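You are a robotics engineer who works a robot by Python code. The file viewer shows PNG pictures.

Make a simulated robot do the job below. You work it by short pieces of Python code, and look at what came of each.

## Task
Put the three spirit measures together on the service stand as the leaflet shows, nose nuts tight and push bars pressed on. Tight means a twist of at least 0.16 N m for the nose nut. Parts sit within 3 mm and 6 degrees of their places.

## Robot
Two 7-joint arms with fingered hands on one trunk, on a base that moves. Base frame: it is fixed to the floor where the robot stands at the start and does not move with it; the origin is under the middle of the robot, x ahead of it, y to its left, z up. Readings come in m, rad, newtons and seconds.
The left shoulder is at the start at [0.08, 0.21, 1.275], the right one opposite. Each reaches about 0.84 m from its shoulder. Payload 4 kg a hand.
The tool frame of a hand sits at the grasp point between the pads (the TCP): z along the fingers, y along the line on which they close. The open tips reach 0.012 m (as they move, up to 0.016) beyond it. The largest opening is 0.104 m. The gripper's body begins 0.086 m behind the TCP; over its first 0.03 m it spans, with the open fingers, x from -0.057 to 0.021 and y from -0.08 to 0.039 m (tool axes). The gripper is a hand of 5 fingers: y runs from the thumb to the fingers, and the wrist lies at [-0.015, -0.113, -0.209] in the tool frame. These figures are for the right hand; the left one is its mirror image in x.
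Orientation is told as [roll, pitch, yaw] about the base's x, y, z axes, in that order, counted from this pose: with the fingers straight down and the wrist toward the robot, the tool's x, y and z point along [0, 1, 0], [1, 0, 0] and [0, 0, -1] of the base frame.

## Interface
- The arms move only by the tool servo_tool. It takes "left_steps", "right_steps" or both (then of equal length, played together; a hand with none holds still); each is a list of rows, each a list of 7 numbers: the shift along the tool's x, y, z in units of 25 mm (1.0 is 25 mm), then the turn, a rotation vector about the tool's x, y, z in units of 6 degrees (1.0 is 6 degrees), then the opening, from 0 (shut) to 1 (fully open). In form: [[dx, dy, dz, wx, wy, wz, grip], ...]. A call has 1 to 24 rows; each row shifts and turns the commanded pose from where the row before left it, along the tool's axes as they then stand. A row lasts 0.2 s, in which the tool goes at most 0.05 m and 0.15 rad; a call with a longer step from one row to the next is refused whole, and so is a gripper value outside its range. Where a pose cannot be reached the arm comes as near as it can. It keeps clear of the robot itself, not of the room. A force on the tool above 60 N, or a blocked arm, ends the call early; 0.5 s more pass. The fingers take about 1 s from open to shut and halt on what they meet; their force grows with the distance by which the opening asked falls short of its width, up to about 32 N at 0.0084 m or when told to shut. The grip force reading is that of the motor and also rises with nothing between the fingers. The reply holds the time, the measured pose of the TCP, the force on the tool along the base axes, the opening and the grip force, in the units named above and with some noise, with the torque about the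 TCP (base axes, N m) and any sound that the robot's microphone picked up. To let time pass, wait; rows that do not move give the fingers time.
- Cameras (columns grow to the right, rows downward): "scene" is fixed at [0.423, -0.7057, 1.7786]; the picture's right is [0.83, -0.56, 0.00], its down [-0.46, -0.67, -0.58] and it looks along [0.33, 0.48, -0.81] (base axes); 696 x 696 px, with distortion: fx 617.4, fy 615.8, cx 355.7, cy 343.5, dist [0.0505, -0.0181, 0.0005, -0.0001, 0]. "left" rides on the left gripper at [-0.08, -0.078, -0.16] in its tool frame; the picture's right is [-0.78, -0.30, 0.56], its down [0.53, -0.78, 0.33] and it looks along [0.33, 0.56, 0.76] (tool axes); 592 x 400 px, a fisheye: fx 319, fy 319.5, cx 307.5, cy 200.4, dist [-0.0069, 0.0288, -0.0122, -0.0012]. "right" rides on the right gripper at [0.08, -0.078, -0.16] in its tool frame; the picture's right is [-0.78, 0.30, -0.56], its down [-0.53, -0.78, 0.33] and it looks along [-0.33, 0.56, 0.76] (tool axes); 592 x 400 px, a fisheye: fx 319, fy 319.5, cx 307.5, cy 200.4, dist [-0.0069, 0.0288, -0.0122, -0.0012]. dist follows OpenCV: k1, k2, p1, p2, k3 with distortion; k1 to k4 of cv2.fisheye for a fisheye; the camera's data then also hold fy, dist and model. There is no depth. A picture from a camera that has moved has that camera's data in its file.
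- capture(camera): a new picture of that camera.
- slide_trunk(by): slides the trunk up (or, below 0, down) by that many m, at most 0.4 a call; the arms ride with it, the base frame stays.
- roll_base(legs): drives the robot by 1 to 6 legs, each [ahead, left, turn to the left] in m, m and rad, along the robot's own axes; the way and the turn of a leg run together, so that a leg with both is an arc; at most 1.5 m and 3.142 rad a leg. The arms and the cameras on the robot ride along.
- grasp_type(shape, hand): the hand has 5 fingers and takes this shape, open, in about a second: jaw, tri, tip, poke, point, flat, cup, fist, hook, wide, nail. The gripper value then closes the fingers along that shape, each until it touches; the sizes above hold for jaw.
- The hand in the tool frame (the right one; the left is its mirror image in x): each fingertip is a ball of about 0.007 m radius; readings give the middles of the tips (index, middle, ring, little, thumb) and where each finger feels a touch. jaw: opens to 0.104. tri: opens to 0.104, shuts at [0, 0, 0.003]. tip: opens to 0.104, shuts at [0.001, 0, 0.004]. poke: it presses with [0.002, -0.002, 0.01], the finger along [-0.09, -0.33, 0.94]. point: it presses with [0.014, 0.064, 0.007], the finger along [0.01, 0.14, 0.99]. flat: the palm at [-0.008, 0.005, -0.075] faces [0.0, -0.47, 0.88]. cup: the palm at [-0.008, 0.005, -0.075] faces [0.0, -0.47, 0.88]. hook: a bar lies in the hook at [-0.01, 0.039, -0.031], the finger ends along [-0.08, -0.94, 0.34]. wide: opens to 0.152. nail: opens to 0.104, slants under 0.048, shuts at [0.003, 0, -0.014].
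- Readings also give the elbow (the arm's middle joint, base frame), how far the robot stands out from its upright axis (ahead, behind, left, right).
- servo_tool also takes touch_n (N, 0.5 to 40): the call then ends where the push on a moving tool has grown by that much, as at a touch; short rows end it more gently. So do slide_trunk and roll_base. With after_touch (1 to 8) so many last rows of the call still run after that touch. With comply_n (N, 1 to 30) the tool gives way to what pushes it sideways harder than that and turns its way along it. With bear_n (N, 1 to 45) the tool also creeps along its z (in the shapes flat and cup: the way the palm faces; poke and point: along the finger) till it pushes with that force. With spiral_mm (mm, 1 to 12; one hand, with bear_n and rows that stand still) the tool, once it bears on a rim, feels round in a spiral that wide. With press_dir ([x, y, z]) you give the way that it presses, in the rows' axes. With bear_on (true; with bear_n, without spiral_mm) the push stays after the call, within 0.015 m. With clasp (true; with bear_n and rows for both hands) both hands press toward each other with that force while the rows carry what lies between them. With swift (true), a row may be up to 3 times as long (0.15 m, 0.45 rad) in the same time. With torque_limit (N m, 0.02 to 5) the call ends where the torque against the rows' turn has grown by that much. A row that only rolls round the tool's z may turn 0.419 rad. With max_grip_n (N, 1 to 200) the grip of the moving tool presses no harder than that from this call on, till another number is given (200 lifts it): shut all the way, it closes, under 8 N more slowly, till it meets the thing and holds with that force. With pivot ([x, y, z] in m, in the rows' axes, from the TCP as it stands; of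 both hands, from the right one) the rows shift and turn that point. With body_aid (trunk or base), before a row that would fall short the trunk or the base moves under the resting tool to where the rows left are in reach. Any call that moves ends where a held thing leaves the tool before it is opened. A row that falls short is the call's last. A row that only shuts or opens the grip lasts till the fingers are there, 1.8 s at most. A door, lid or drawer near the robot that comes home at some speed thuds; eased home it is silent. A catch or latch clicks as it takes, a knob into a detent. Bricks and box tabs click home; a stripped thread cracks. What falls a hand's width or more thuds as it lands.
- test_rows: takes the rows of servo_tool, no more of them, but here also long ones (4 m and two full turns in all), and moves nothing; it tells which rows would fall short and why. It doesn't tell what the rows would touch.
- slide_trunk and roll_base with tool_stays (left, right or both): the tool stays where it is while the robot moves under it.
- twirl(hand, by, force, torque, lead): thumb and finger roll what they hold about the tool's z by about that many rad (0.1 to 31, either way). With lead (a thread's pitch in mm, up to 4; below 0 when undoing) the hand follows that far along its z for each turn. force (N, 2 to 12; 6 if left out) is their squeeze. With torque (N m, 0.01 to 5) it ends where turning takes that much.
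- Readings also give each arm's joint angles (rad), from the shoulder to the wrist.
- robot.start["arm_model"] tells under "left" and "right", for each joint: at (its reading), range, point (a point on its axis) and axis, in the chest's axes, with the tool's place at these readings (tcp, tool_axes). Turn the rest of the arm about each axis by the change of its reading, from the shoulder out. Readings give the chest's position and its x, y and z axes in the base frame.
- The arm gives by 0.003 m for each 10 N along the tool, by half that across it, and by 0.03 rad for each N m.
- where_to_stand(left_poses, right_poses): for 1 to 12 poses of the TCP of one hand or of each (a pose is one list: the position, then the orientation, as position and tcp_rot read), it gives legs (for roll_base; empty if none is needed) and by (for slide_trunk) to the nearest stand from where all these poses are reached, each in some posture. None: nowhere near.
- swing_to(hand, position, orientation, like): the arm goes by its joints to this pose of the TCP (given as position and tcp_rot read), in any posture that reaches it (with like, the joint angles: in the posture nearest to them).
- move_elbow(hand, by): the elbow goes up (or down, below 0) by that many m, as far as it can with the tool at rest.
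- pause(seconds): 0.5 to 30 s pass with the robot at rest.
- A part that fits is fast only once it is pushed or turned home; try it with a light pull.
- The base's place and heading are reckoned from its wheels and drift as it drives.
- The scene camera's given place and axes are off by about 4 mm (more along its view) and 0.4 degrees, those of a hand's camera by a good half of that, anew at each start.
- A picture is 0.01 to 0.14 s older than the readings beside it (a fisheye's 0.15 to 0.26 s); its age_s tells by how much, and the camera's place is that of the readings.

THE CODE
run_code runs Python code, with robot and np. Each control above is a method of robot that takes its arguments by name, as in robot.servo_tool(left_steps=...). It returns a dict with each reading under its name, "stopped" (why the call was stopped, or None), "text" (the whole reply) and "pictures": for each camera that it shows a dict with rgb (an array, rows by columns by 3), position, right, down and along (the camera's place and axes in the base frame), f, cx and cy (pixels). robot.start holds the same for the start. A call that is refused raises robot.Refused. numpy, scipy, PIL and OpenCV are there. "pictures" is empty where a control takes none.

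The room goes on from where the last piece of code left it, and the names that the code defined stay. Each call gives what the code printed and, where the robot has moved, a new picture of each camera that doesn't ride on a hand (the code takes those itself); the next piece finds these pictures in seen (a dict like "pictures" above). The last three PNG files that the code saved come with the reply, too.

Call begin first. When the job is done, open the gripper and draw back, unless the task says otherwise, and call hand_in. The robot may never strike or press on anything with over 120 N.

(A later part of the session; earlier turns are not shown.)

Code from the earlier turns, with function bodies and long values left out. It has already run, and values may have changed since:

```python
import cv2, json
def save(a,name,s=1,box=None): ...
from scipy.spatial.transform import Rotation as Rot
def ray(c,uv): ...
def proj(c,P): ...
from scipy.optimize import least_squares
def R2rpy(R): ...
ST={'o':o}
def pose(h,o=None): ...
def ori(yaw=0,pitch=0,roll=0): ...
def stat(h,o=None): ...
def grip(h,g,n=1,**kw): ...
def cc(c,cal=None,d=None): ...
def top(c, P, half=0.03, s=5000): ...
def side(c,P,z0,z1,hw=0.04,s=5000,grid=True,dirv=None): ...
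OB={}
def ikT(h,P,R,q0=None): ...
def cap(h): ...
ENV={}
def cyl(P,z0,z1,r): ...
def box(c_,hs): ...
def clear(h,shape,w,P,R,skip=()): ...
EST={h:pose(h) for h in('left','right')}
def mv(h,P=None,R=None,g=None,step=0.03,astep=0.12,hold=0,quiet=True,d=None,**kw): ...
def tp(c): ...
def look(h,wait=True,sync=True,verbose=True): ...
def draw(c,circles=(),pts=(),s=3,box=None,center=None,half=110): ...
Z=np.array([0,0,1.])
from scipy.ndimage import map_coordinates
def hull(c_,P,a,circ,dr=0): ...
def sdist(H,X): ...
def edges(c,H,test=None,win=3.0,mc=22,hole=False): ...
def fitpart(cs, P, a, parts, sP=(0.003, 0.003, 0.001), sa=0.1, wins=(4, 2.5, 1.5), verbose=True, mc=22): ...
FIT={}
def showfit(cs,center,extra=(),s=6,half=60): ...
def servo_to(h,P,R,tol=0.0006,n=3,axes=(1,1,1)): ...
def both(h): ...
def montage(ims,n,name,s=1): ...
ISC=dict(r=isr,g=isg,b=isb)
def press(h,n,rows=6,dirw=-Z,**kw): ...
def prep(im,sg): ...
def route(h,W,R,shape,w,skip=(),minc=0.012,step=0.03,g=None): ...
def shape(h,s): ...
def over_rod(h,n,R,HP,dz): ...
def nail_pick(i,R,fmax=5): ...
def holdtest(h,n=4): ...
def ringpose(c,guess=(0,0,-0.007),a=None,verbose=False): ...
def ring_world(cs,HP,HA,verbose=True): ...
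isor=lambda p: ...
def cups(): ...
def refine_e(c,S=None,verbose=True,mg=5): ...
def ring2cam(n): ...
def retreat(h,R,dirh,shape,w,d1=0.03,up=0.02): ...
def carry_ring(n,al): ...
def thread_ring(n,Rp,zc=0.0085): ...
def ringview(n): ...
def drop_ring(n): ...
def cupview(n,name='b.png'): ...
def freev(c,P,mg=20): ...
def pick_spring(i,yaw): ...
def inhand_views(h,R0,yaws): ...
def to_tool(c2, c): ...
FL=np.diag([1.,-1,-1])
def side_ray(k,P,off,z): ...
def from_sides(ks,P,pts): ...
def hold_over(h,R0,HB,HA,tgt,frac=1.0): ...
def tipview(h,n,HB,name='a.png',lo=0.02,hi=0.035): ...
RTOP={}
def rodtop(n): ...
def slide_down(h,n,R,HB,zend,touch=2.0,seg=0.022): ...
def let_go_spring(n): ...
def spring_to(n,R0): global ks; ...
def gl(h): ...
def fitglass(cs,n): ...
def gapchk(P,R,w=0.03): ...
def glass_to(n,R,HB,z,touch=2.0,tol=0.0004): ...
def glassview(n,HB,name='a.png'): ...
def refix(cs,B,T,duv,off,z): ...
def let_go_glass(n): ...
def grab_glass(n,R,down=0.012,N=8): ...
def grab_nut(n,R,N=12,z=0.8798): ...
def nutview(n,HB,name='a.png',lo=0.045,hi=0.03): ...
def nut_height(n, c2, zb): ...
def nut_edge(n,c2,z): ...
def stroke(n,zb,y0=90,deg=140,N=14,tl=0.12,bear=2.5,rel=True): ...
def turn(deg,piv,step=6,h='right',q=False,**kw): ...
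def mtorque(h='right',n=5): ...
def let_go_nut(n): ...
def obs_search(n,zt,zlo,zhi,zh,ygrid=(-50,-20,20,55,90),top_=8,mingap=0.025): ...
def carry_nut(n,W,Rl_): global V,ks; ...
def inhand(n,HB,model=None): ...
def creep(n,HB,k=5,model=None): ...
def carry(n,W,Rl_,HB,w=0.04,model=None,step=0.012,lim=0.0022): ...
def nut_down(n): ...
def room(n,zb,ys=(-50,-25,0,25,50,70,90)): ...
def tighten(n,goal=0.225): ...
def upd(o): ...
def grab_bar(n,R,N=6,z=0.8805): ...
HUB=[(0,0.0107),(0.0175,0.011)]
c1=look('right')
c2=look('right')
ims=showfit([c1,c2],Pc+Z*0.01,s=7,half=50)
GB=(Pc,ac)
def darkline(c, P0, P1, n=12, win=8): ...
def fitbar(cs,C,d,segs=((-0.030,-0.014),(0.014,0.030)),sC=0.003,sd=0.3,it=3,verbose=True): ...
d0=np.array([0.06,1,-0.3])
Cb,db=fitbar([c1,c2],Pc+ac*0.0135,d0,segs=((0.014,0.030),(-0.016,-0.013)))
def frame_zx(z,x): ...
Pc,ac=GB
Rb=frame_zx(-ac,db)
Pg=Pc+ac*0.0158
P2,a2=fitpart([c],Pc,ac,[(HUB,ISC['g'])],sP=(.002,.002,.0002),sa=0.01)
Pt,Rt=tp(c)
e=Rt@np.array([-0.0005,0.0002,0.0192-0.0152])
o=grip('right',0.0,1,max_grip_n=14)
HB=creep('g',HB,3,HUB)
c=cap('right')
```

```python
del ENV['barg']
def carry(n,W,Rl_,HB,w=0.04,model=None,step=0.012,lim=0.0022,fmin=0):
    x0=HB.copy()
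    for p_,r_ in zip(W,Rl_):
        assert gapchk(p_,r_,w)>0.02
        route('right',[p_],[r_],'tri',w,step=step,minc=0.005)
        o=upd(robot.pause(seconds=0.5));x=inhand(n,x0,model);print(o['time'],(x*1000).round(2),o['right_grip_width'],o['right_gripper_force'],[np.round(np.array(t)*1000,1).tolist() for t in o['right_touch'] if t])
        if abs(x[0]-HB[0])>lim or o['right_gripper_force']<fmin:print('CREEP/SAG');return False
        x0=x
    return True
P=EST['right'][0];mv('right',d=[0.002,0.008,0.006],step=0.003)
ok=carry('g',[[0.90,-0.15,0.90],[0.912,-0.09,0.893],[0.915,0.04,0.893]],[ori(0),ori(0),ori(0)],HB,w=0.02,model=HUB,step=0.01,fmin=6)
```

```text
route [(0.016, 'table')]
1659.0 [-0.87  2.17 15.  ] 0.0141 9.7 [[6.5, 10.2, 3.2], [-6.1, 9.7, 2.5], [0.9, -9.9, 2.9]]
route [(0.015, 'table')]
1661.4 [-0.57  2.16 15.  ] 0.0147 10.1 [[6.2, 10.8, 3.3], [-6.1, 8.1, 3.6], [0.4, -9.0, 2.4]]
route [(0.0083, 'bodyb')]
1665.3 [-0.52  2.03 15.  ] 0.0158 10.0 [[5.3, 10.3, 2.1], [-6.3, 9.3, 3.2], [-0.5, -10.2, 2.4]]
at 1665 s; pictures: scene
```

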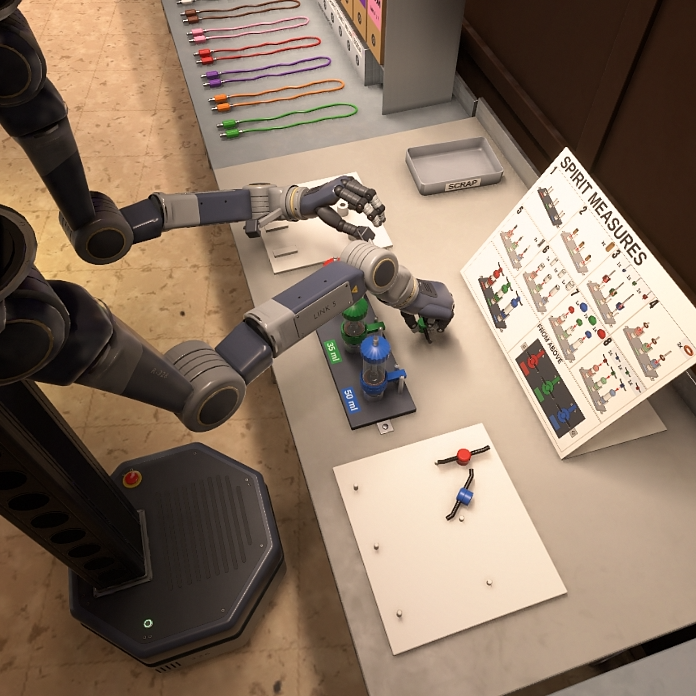

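```python
HB=np.array([-0.0005,0.002,0.015]);T=np.r_[RTOP['g'][:2],1.04]
ok=carry('g',[[0.915,0.04,0.97],[0.87,0.04,1.04],T],[ori(0)]*3,HB,w=0.02,model=HUB,step=0.01,fmin=6);assert ok
V=inhand_views('right',ori(-40),(0,65));ks=[to_tool(c2,c) for c,c2 in V]
montage([side(k,np.zeros(3),-0.045,0.02,0.033,11000) for k in ks],2,'b.png');print([(c['nlm'],c2['nlm']) for c,c2 in V],[k['position'] for k in ks])
for cs in V:
    Pt,Rt=tp(cs[0]);Pc,ac=fitpart(list(cs),Pt+Rt@HB,Z,[(HUB,ISC['g'])],sP=(.003,.003,.002));print(Rt.T@(Pc-Pt),Rt.T@ac)
    Cb,db=fitbar(list(cs),Pc+ac*0.0132,Rt[:,0],segs=((0.016,0.030),(-0.030,-0.016)));print(Rt.T@(Cb-Pt),Rt.T@db)
stat('right')
```

```text
route [(0.015, 'table')]
1667.9 [-0.65  1.94 15.  ] 0.0159 9.9 [[6.4, 9.1, 2.3], [-5.7, 8.6, 2.0], [1.4, -10.3, 2.1]]
route [(0.053, 'nutOng')]
1671.1 [-0.46  2.58 15.  ] 0.0161 9.7 [[6.5, 10.6, 1.9], [-5.1, 8.2, 2.5], [0.7, -9.3, 2.1]]
route [(0.0177, 'bodyg')]
1673.9 [-0.74  2.2  14.99] 0.0146 9.1 [[5.6, 9.0, 2.2], [-6.1, 9.5, 2.8], [0.1, -9.8, 1.7]]
[(29, 18), (16, 18)] [array([ 0.0742,  0.2014, -0.0273]), array([ 0.2136,  0.0194, -0.0245])]
fit [0.7883 0.0471 1.0283] tilt deg [ 0.3 -5.2] dr 0.11 n [[36], [14]] med 0.23
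[0.0006 0.0011 0.0138] [-0.0682  0.0543 -0.9962]
bar [0.7881 0.0462 1.0422] [0.6862 0.7231 0.079 ] az 46.5 el 4.5 n 8 med mm 0.07
[-0.0003  0.0014 -0.0001] [ 0.9947  0.0636 -0.0811]
fit [0.7867 0.05   1.0287] tilt deg [ 9.3 -5.5] dr -0.16 n [[45], [39]] med 0.35
[ 0.0025 -0.0002  0.0112] [-0.1513  0.1112 -0.9822]
bar [0.7885 0.0486 1.0417] [-0.3323  0.9407  0.0679] az 109.5 el 3.9 n 18 med mm 0.06
[ 0.0005  0.0008 -0.0018] [ 0.9931  0.0982 -0.0639]
right t 1678.8 P [0.788  0.048  1.0399] rpy [ 0.2 -0.3 25.2] F [ 0.6  0.5 -0.1] T [0.04 0.04 0.  ] w 0.0145 gf 10.1 stopped: None
    left_mean force: [0.31, 0.24, -0.11] | right_mean force: [-0.1, -0.14, -0.25] | right_touch: [[0.0063, 0.0105, 0.0024], [-0.0051, 0.0097, 0.0028], -, -, [0.0003, -0.0102, 0.0016]]
at 1679 s; pictures: scene, b.png
```

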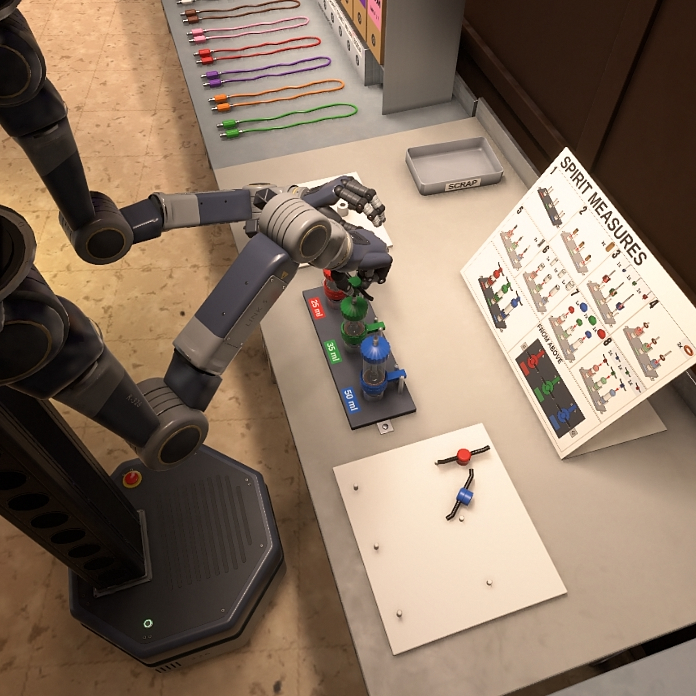

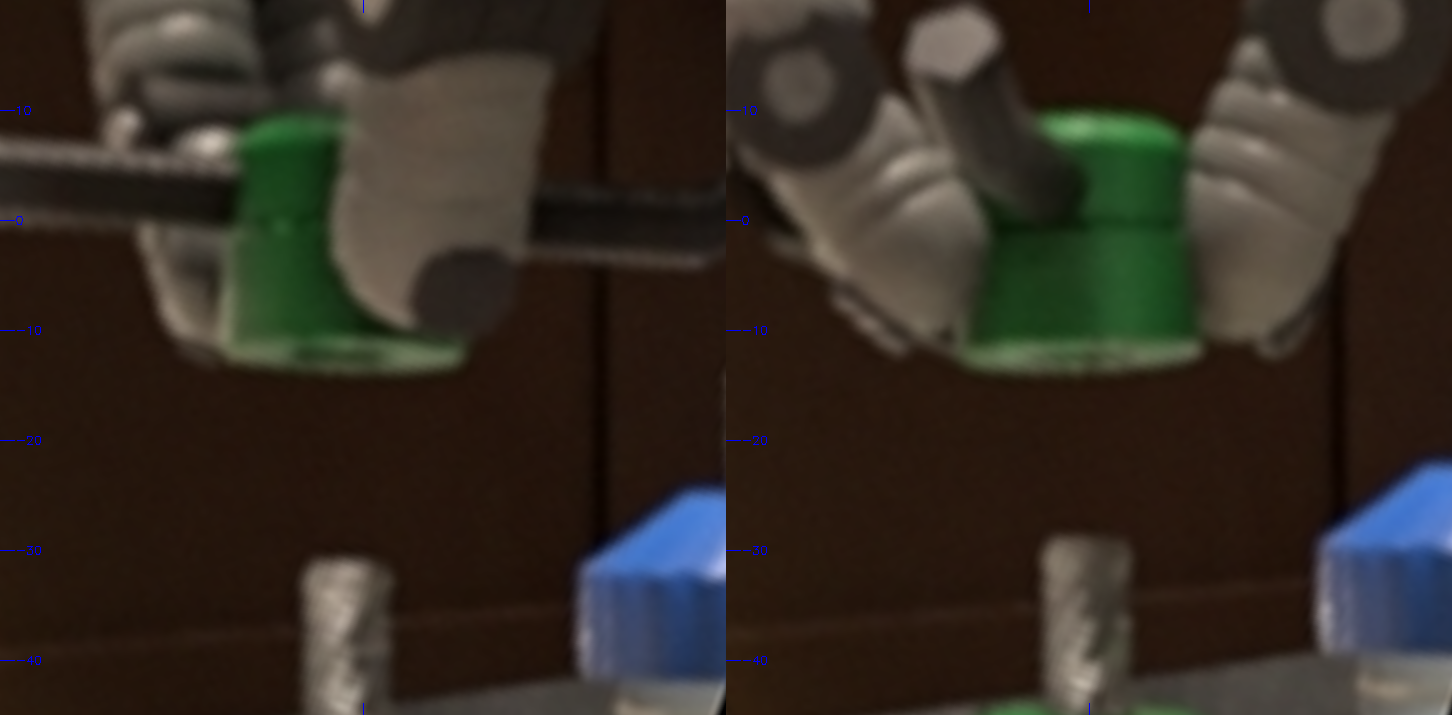

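```python
HB=FL.T@from_sides(ks,np.zeros(3),[(-1.8,-12.3),(-0.7,-12.2)]);print(HB)
HUB=[(0,0.0109),(0.0115,0.0103),(0.0195,0.0103),(0.021,0.0088)]
# rod tip from the same views
for c,c2 in V:
    Pt,Rt=tp(c)
print('rod', [ (tp(V[i][0])[0]+tp(V[i][0])[1]@FL.T@(lambda k,o,z:(lambda d:np.r_[d[1]*o,-d[0]*o,z])(-k['position'][:2]/np.linalg.norm(k['position'][:2])))(ks[i],o*1e-3,z*1e-3)) for i,(o,z) in enumerate([(-1.45,-31),(-0.3,-29)])],RTOP['g'])
def barview(n,HB,name='a.png'):
    cs=both('right');Pt,Rt=EST['right'];B=Pt+Rt@HB;T=RTOP[n];print('rel',((B-T)*1000).round(1),[c['nlm'] for c in cs],np.degrees(R2rpy(Rt)).round(1))
    im=top(cs[0],B+Z*0.0143,0.05,6600).copy();cv2.line(im,(0,330),(660,330),(0,255,255),1)
    montage([im,side(cs[1],T,T[2]-0.03,T[2]+0.03,0.033,11000)],2,name);return cs
Rb=ori(4.5);mv('right',RTOP['g']+Z*0.008-Rb@HB,Rb,step=0.006);servo_to('right',RTOP['g']+Z*0.003-Rb@HB,Rb,0.0005,4);cs=barview('g',HB)
save(draw(cs[0],[(tp(cs[0])[0]+tp(cs[0])[1]@HB+Z*z,r_) for z,r_ in HUB]+[(RTOP['g']-Z*0.016,0.007,(255,0,255))],s=8,center=RTOP['g'],half=60),'b.png')
```

```text
[0.0017 0.0005 0.0123]
rod [array([0.7882, 0.0481, 1.0111]), array([0.7883, 0.0481, 1.0109])] [0.7878 0.0478 1.0103]
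servo err mm [ 0.2 -0.   0.1] tries 2
rel [-0.3 -0.   2.9] [36, 18] [-0.1  0.3  4.4]
at 1683 s; pictures: scene, a.png, b.png
```

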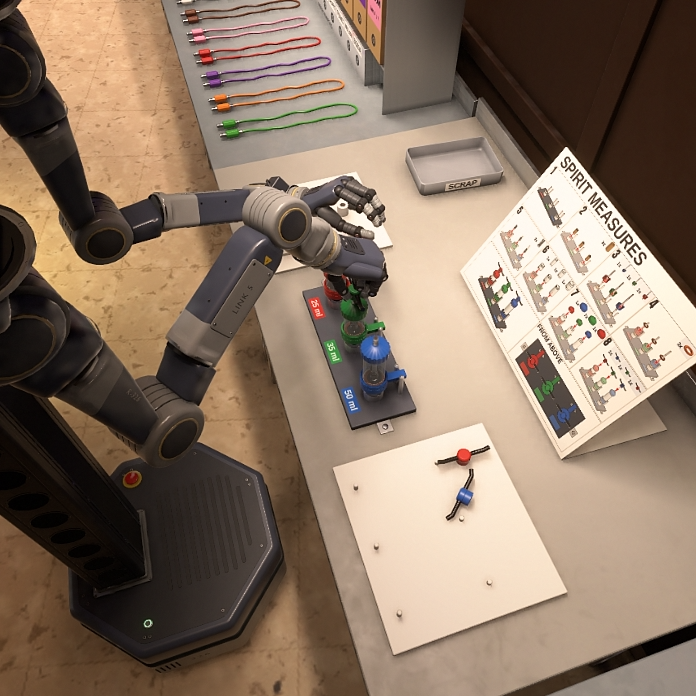

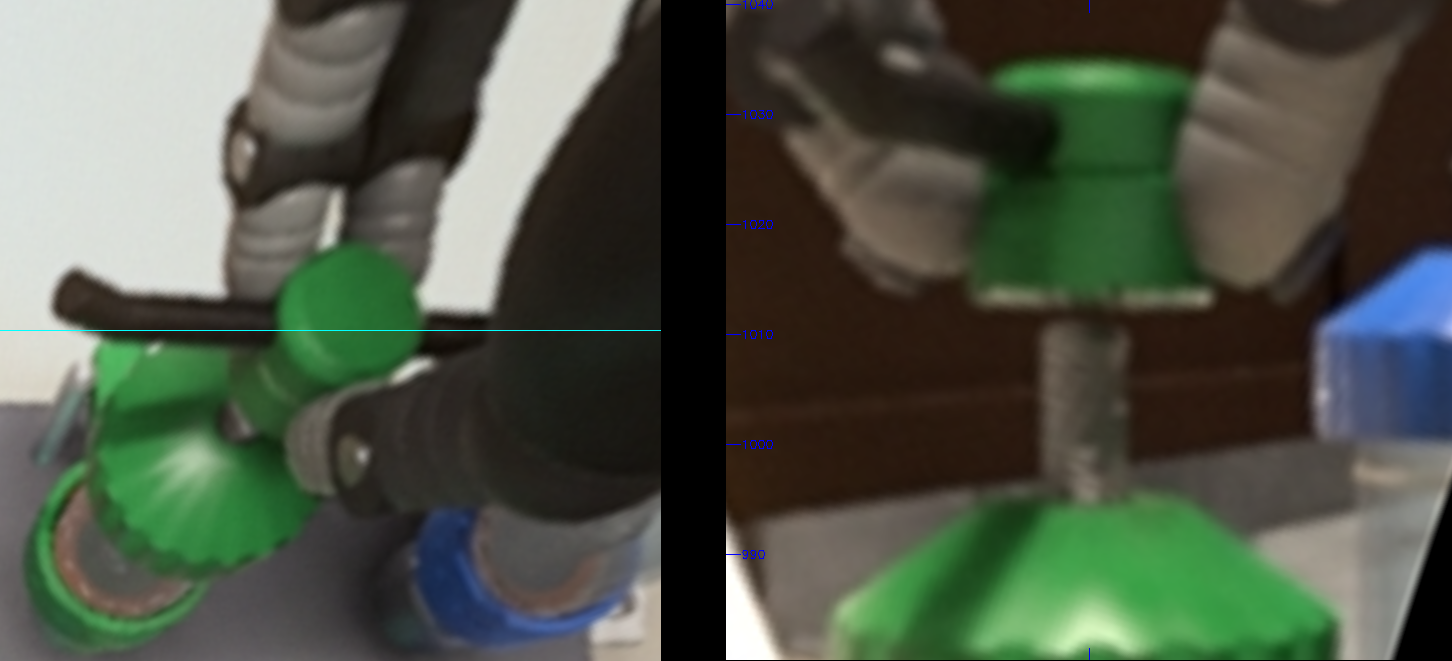

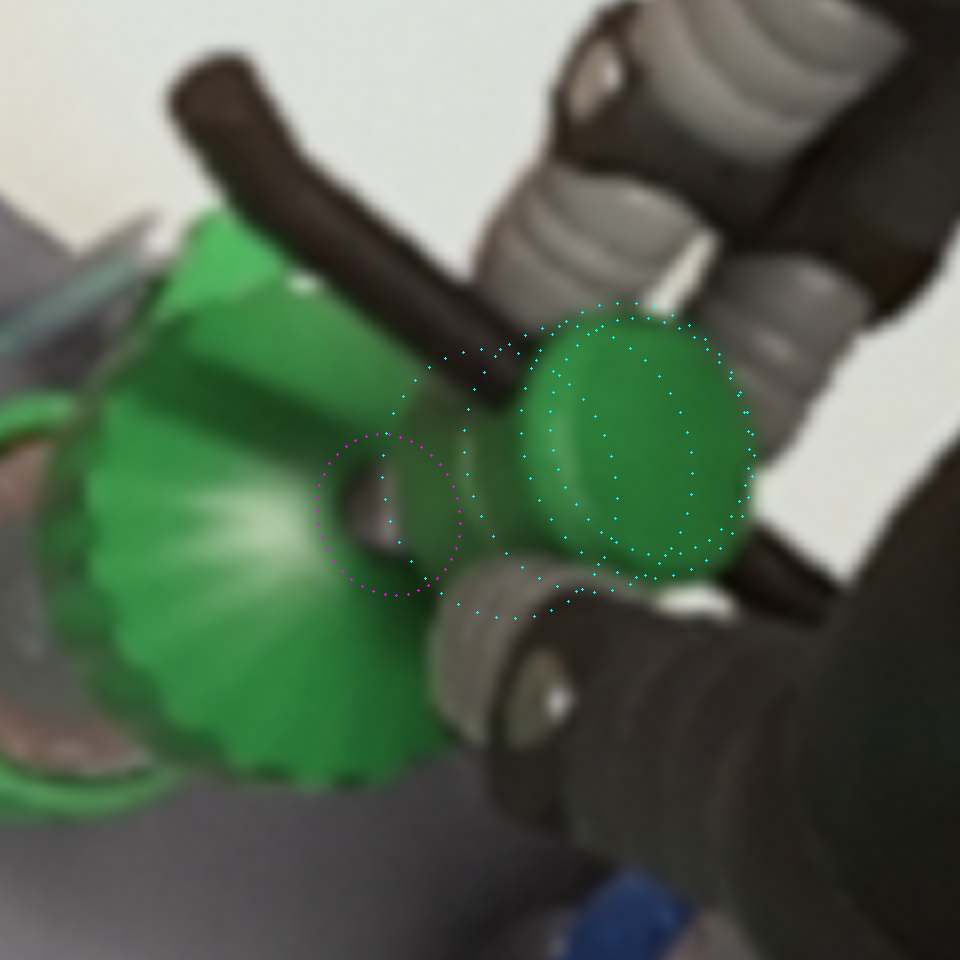

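```python
RTOP['g']=np.array([0.7882,0.0480,1.0107])
Pt,Rt=EST['right'];B=Pt+Rt@HB;B2=refix(cs,B,np.array([0.7878,0.0478,1.0103]),(0.9,0.6),0.2,1013.3);HB=Rt.T@(B2-Pt);print(HB)
Rb=ori(6.5);mv('right',RTOP['g']+Z*0.002-Rb@HB,Rb,step=0.001);servo_to('right',RTOP['g']+Z*0.002-Rb@HB,Rb,0.0005,3)
o=mv('right',d=-Z*0.014,step=0.001,touch_n=2,quiet=False);cs=barview('g',HB);stat('right')
```

```text
found [-0.093  -0.6623  2.9538] was [-0.292  -0.0207  2.928 ] [[ 0.  -0.3]
 [ 0.3 -0.1]]
[0.0011 0.0007 0.0123]
servo err mm [ 0.3 -0.6  0.7] tries 2
!! 1690.3 heard: snap
right t 1690.3 P [0.7881 0.0458 1.0131] rpy [-0.3  0.2  6.8] F [0.1 0.2 0.1] T [-0.02 -0.07  0.03] w 0.0155 gf 11.7 stopped: stopped in row 15 (right hand): the force on the tool changed by as much as was asked; the commanded pose now lies on the row's line, as far along as the tool got
    right_touch: [[0.0063, 0.0106, 0.0016], [-0.0064, 0.0083, 0.0013], -, -, [-0.0007, -0.0106, 0.0017]] | right joints allow a turn about the tool's z of: [2.793, -3.665] | heard: snap | stopped in row 15 (right hand): the force on the tool changed by as much as was asked; the commanded pose now lies on the row's line, as far along as the tool got
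    meas-cmd [ 0.8 -1.7  2.8] 0.1
rel [ -1.3   0.2 -10.3] [35, 18] [-0.4  0.   6.8]
right t 1690.8 P [0.7878 0.0457 1.013 ] rpy [-0.3  0.1  6.8] F [ 0.7 -0.5  1.2] T [ 0.02 -0.03  0.01] w 0.0154 gf 9.7 stopped: None
    left_mean force: [0.19, 0.05, -0.16] | right_mean force: [-0.03, -0.27, 0.71] | right_touch: [[0.0069, 0.0098, 0.002], [-0.006, 0.0081, 0.0026], -, -, [0.0003, -0.0102, 0.002]]
at 1691 s; pictures: scene, a.png
```

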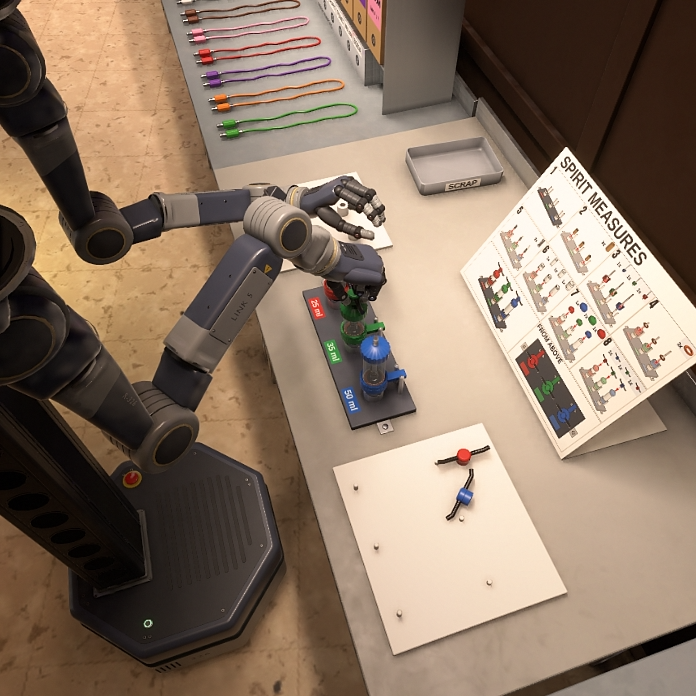

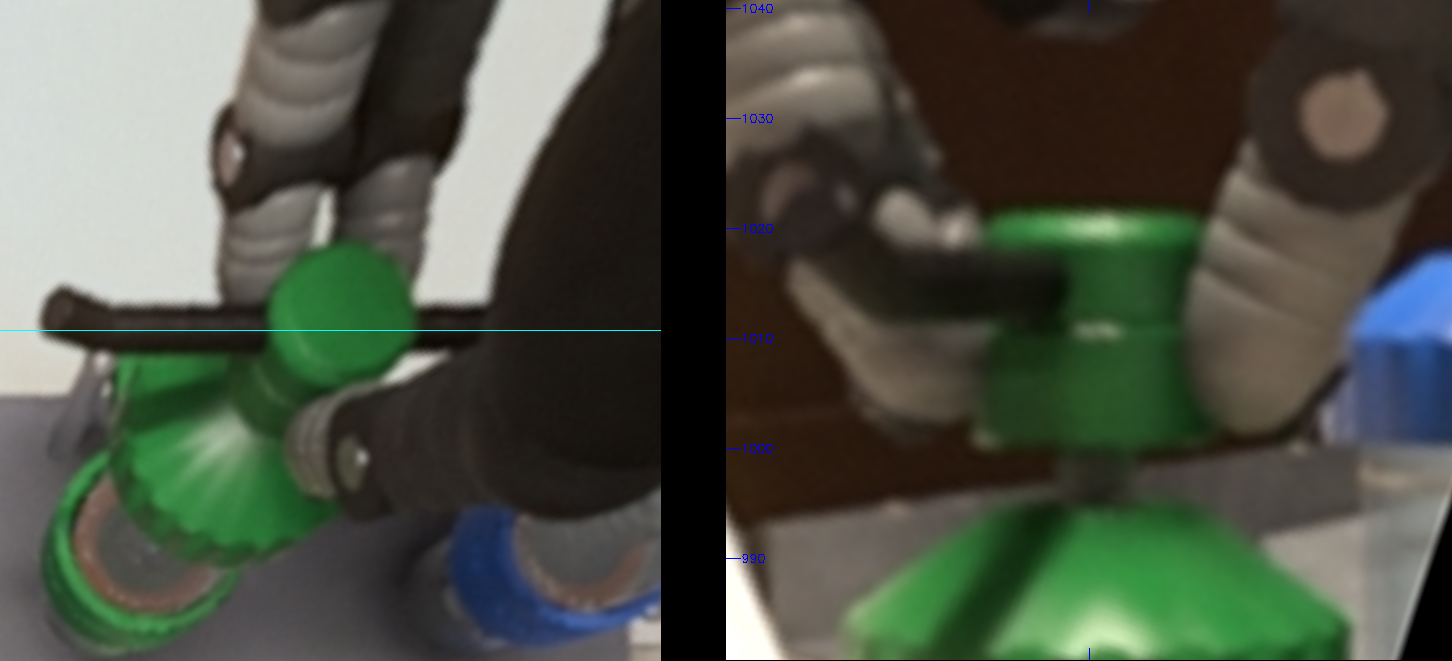

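```python
mv('right',d=[0.001,0.0,0],step=0.001)
o=press('right',8,8);cs=barview('g',HB,'b.png')
o=mv('right',d=Z*0.0045,step=0.0008,touch_n=12);print(mtorque(n=2));cs=barview('g',HB,'a.png')
```

```text
right t 1693.3 P [0.7871 0.0476 1.0113] rpy [-0.3 -0.3  6.8] F [-0.8 -0.4  8.4] T [-0.01 -0.04  0.05] w 0.0157 gf 14.5 stopped: None
    left_mean force: [0.05, -0.05, 0.0] | right_mean force: [0.18, 0.02, 6.55] | right_touch: [[0.0074, 0.0105, 0.0025], [-0.0067, 0.0071, 0.0018], -, -, [0.0012, -0.0085, 0.0023]] | right joints allow a turn about the tool's z of: [2.793, -3.665]
rel [ -0.3   1.1 -12. ] [35, 18] [-0.3 -0.3  6.8]
(array([ 0.0233, -0.0089, -0.03  ]), array([-0.0487, -0.7417,  2.05  ]))
rel [ -0.9   0.5 -11.5] [36, 18] [0.  0.  6.8]
at 1697 s; pictures: scene, b.png, a.png
```

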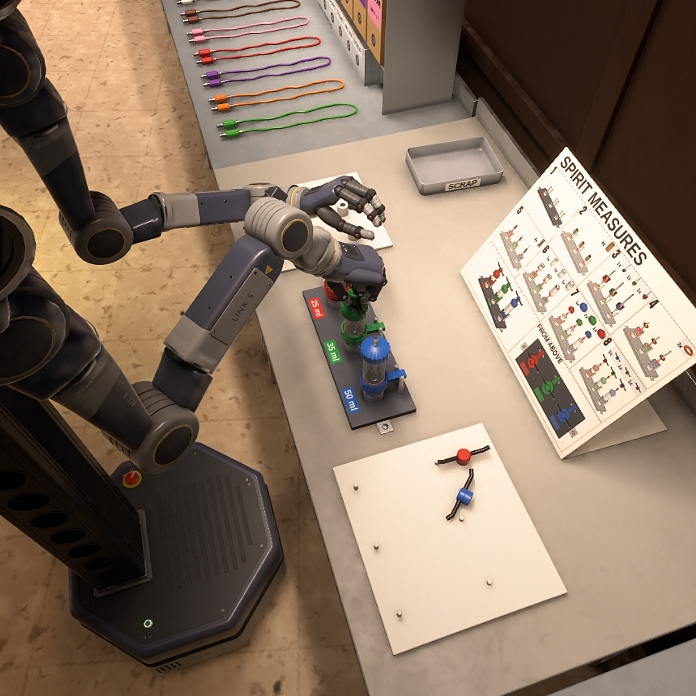

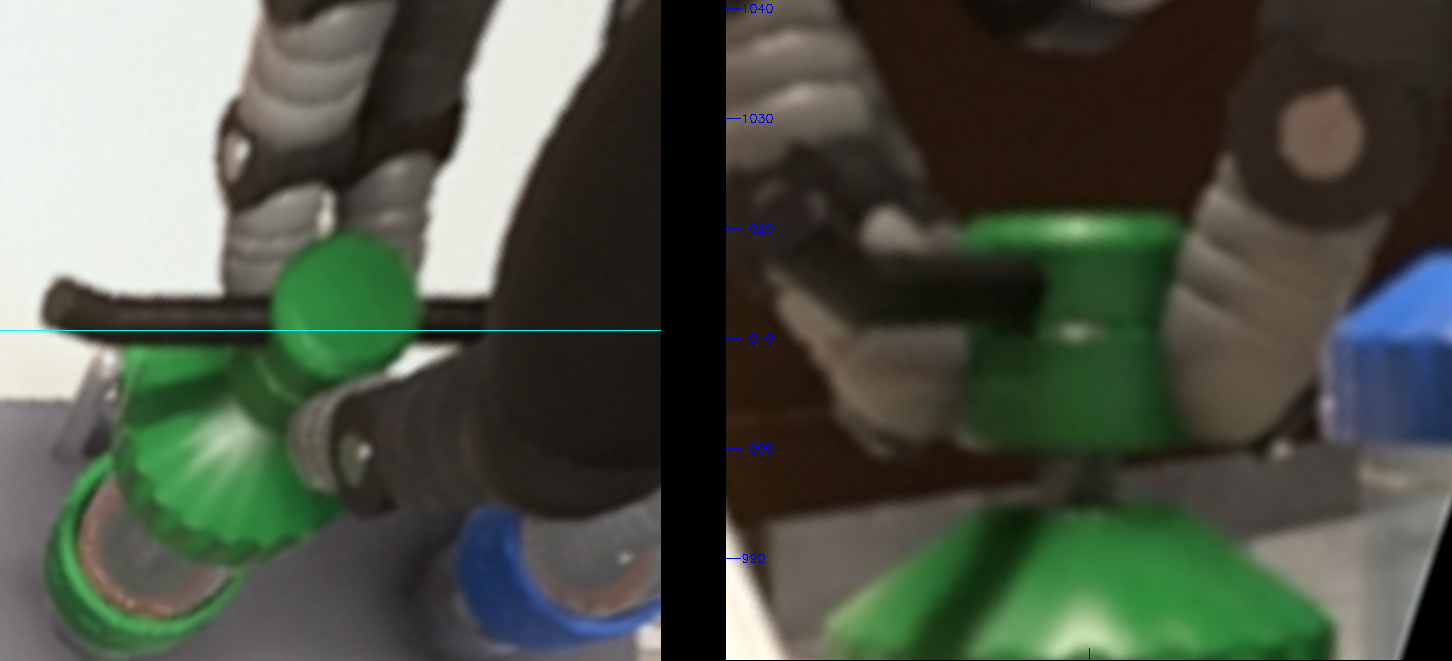

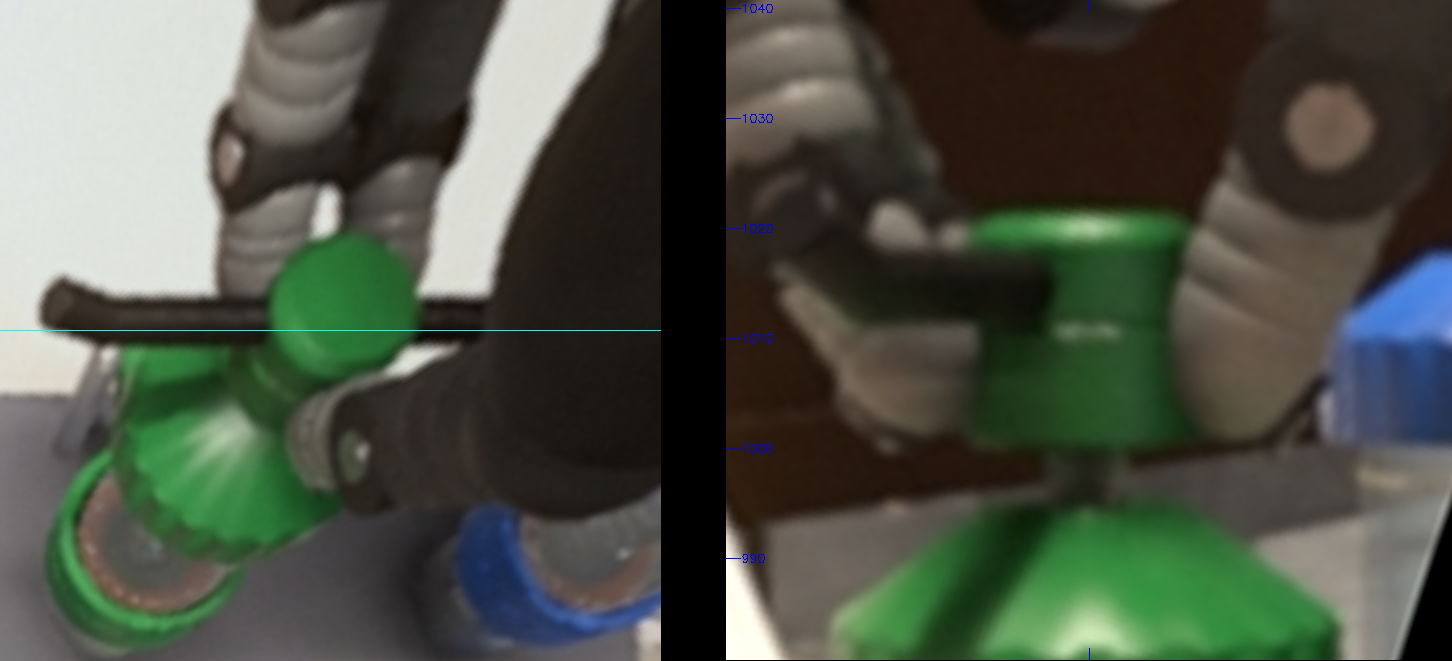

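```python
o=mv('right',d=Z*0.003,step=0.0008,touch_n=8);print(mtorque(n=3));cs=barview('g',HB,'a.png')
```

```text
(array([-0.0092,  0.0078,  0.0333]), array([-0.3618, -0.0684, -1.0333]))
rel [-0.7 -0.2 -8.2] [35, 18] [0.  0.1 6.8]
at 1701 s; pictures: scene, a.png
```

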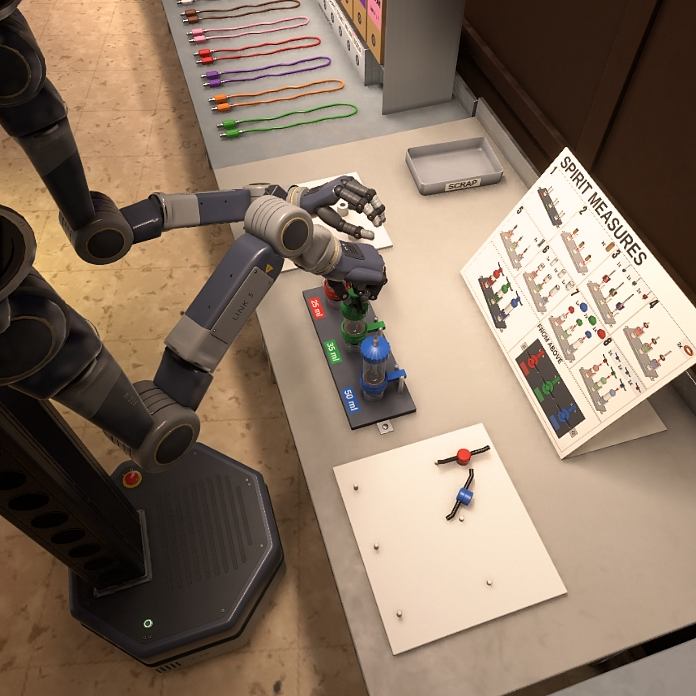

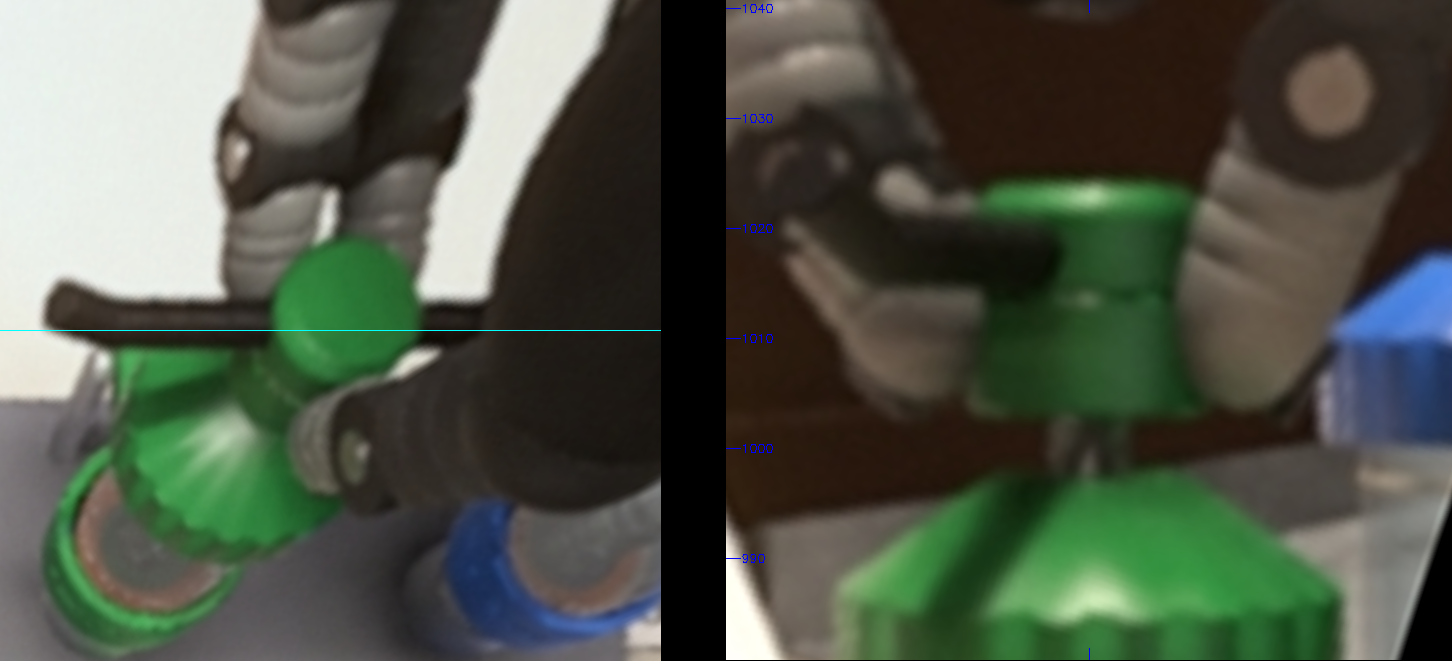

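```python
mv('right',d=[0.0004,0.0001,-0.0025],step=0.001);o=press('right',3,5)
def let_go_bar(n):
    grip('right',0.33,3);P,R=pose('right');EST['right']=(P,R)
    mv('right',d=Z*0.02,step=0.005,touch_n=2.5);mv('right',d=Z*0.03,step=0.012)
    cs=both('right');T=RTOP[n]
    im=top(cs[0],T+Z*0.004,0.055,6000).copy();cv2.line(im,(0,330),(660,330),(0,255,255),1)
    montage([im,side(cs[1],T,0.875,T[2]+0.025,0.06,720/(T[2]-0.85))],2,'a.png')
    ENV['barOn'+n]=[cyl(T,T[2]-0.011,T[2]+0.011,0.011),box(T+Z*0.006,[0.004,0.044,0.007])];return cs
cs=let_go_bar('g')
```

```text
right t 1703.2 P [0.7881 0.0472 1.0112] rpy [ 0.1 -0.1  6.8] F [1.3 0.6 2. ] T [ 0.01 -0.06 -0.03] w 0.0136 gf 14.0 stopped: None
    left_mean force: [-0.11, -0.06, -0.04] | right_mean force: [0.16, -0.03, 2.57] | right_touch: [[0.0076, 0.0095, 0.0026], [-0.007, 0.0074, 0.0025], -, -, [0.0017, -0.0089, 0.0012]] | right joints allow a turn about the tool's z of: [2.793, -3.665]
at 1708 s; pictures: scene, a.png
```

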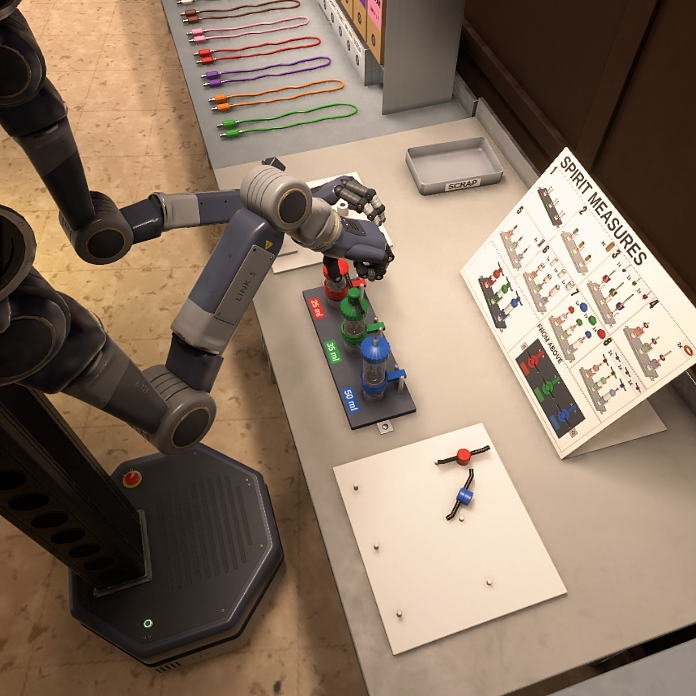

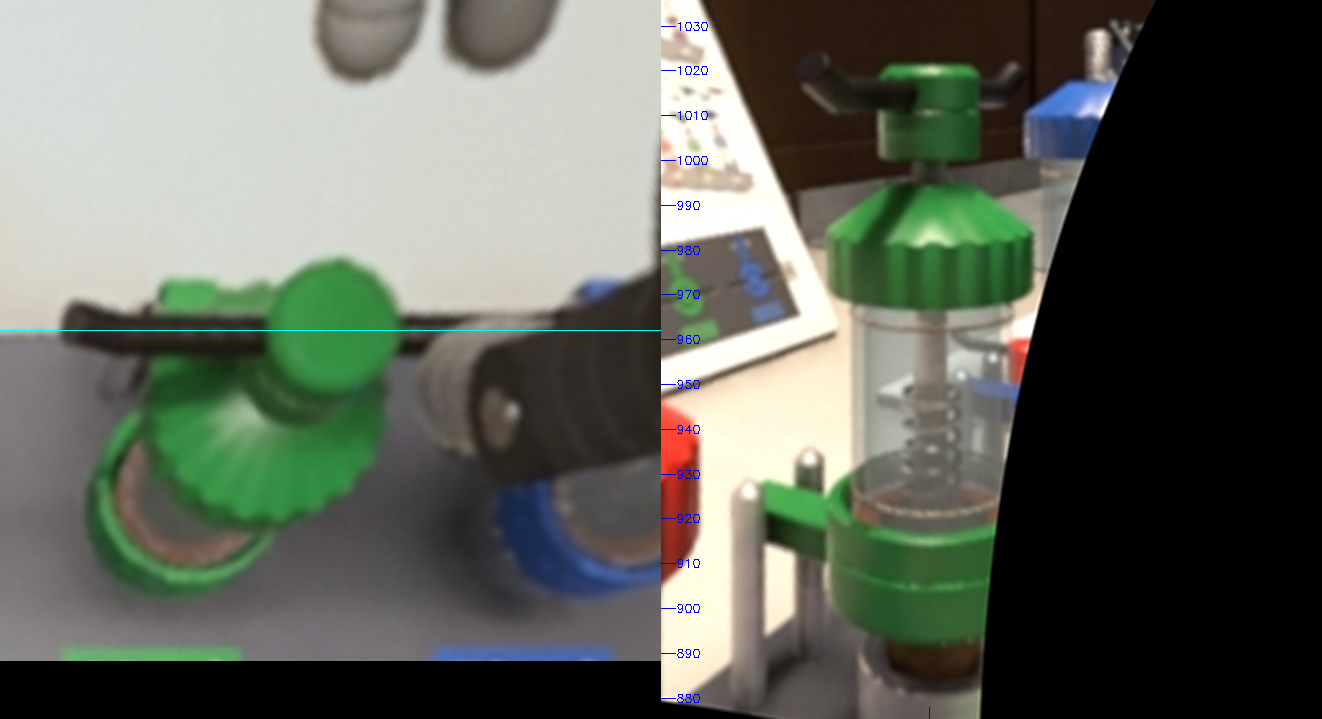

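```python
def fitany(cs,P,a,model,test,sP=0.003,sa=0.15,wins=(5,3,2,1.5),mc=22,verbose=True):
    P0=np.array(P,float);a0=np.array(a,float)/np.linalg.norm(a);u=np.cross(a0,[0.3,0.2,0.9]);u/=np.linalg.norm(u);v=np.cross(a0,u);x=np.zeros(5);cs_=[cc(c) for c in cs]
    def un(x):aa=a0+u*x[3]+v*x[4];return P0+x[:3],aa/np.linalg.norm(aa)
    for win in wins:
        X=[[edges(c,hull(c_,*un(x),model),test,win,mc)] for c,c_ in zip(cs,cs_)]
        f=lambda x:np.concatenate([sdist(hull(c_,*un(x),model),Xc[0])/0.5 for c_,Xc in zip(cs_,X) if len(Xc[0])]+[x/np.r_[np.ones(3)*sP,sa,sa]])
        x=least_squares(f,x,loss='cauchy',x_scale=[1e-3]*3+[.02,.02]).x
    P,a=un(x);FIT['X']=X;FIT['H']=[[hull(c_,P,a,model)] for c_ in cs_]
    if verbose:print('fit',P,a,'az',np.degrees(np.arctan2(a[1],a[0])).round(1),'el',np.degrees(np.arcsin(a[2])).round(1),[len(k[0]) for k in X],(np.median(abs(f(x)[:-5]))*0.5).round(2))
    return P,a
route('right',[[0.80,0.04,1.08],[0.84,-0.16,1.08],[0.86,-0.275,0.96]],[ori(5),ori(10),ori(20)],'tri',0.04,g=0.4)
c1=look('right');route('right',[[0.86,-0.275,0.94]],ori(-70),'tri',0.04);c2=look('right')
h0=np.array([np.cos(np.radians(130)),np.sin(np.radians(130)),0])
Pb,hb=fitany([c1,c2],np.array([0.860,-0.2755,0.879])-h0*0.0105,h0,HUB,ISC['b']);montage(showfit([c1,c2],Pb+hb*0.01,s=5,half=70),2,'a.png')
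Cb,db=fitbar([c1,c2],Pb+hb*0.0143,np.cross(hb,Z));print('bar along hub',(Cb-Pb)@hb,db@hb)
def Rxl(yaw,a):return ori(yaw)@Rot.from_rotvec([-np.radians(a),0,0]).as_matrix()
for pos in ([0.75,-0.38,0.885],[0.79,-0.35,0.885]):
  for yaw in (-110,-90,-70,-50,60,90):
    print(pos,yaw,[(a,float(round(ikT('right',pos,Rxl(yaw,a))[1],3)),float(round(ikT('right',pos,Rxl(yaw,a))[2],2)),float(clear('right','tri',0.012,np.array(pos),Rxl(yaw,a),('pegs','barb'))[0])) for a in (45,30,-25,-50)])
```

```text
route [(0.0317, 'barOng'), (0.0351, 'bodyb'), (0.0606, 'barb')]
lm 11 [] d [ 0.6  0.8 -0.4  0.2  0.1 -0.1] res 0.07
seen pose [ 0.86   -0.2759  0.9584] [-0.29 -0.11 19.55] seen-cmd [-0.  -0.9 -1.6]
route [(0.0411, 'barb')]
lm 1 [] d [ 0.3  0.3  0.2  0.  -0.1  0.1] res 0.02
seen pose [ 0.8594 -0.2738  0.9429] [  0.15   0.13 -69.7 ] seen-cmd [-0.6  1.2  2.9]
fit [ 0.866  -0.2821  0.8792] [-0.6554  0.746  -0.1178] az 131.3 el -6.8 [68, 61] 0.33
bar [ 0.8568 -0.2716  0.8768] [0.7309 0.6606 0.1713] az 42.1 el 9.9 n 47 med mm 0.05
bar along hub 0.014167548384722109 -0.006402166073185584
[0.75, -0.38, 0.885] -110 [(45, 0.0, 0.19, -0.0003), (30, 0.0, 0.57, 0.0019), (-25, 0.0, 0.75, 0.0019), (-50, 0.0, 0.59, -0.0034)]
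[0.75, -0.38, 0.885] -90 [(45, 0.0, 0.61, -0.0003), (30, 0.0, 0.8, 0.0019), (-25, 0.0, 0.77, 0.0019), (-50, 0.0, 0.59, -0.0034)]
[0.75, -0.38, 0.885] -70 [(45, 0.0, 0.85, -0.0003), (30, 0.0, 0.98, 0.0019), (-25, 0.0, 0.78, 0.0019), (-50, 0.0, 0.58, -0.0034)]
[0.75, -0.38, 0.885] -50 [(45, 0.0, 0.88, -0.0003), (30, 0.0, 1.0, 0.0019), (-25, 0.0, 0.77, 0.0019), (-50, 0.0, 0.52, -0.0034)]
[0.75, -0.38, 0.885] 60 [(45, 0.052, 0.0, -0.0003), (30, 0.024, 0.0, 0.0019), (-25, 0.0, 0.69, 0.0019), (-50, 0.0, 0.72, -0.0034)]
[0.75, -0.38, 0.885] 90 [(45, 0.122, 0.0, -0.0003), (30, 0.09, 0.0, 0.0019), (-25, 0.0, 0.69, 0.0019), (-50, 0.0, 0.64, -0.0034)]
[0.79, -0.35, 0.885] -110 [(45, 0.017, 0.0, -0.0003), (30, 0.0, 0.4, 0.0019), (-25, 0.0, 0.75, 0.0019), (-50, 0.0, 0.6, -0.0034)]
[0.79, -0.35, 0.885] -90 [(45, 0.0, 0.52, -0.0003), (30, 0.0, 0.74, 0.0019), (-25, 0.0, 0.78, 0.0019), (-50, 0.0, 0.6, -0.0034)]
[0.79, -0.35, 0.885] -70 [(45, 0.0, 0.79, -0.0003), (30, 0.0, 0.97, 0.0019), (-25, 0.0, 0.8, 0.0019), (-50, 0.0, 0.54, -0.0034)]
[0.79, -0.35, 0.885] -50 [(45, 0.0, 0.92, -0.0003), (30, 0.0, 1.1, 0.0019), (-25, 0.0, 0.8, 0.0019), (-50, 0.0, 0.36, -0.0034)]
[0.79, -0.35, 0.885] 60 [(45, 0.059, 0.0, -0.0003), (30, 0.035, 0.0, 0.0019), (-25, 0.0, 0.75, 0.0019), (-50, 0.0, 0.73, -0.0034)]
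[0.79, -0.35, 0.885] 90 [(45, 0.134, 0.0, -0.0003), (30, 0.105, 0.0, 0.0019), (-25, 0.0, 0.7, 0.0019), (-50, 0.0, 0.65, -0.0034)]
at 1717 s; pictures: scene, a.png
```

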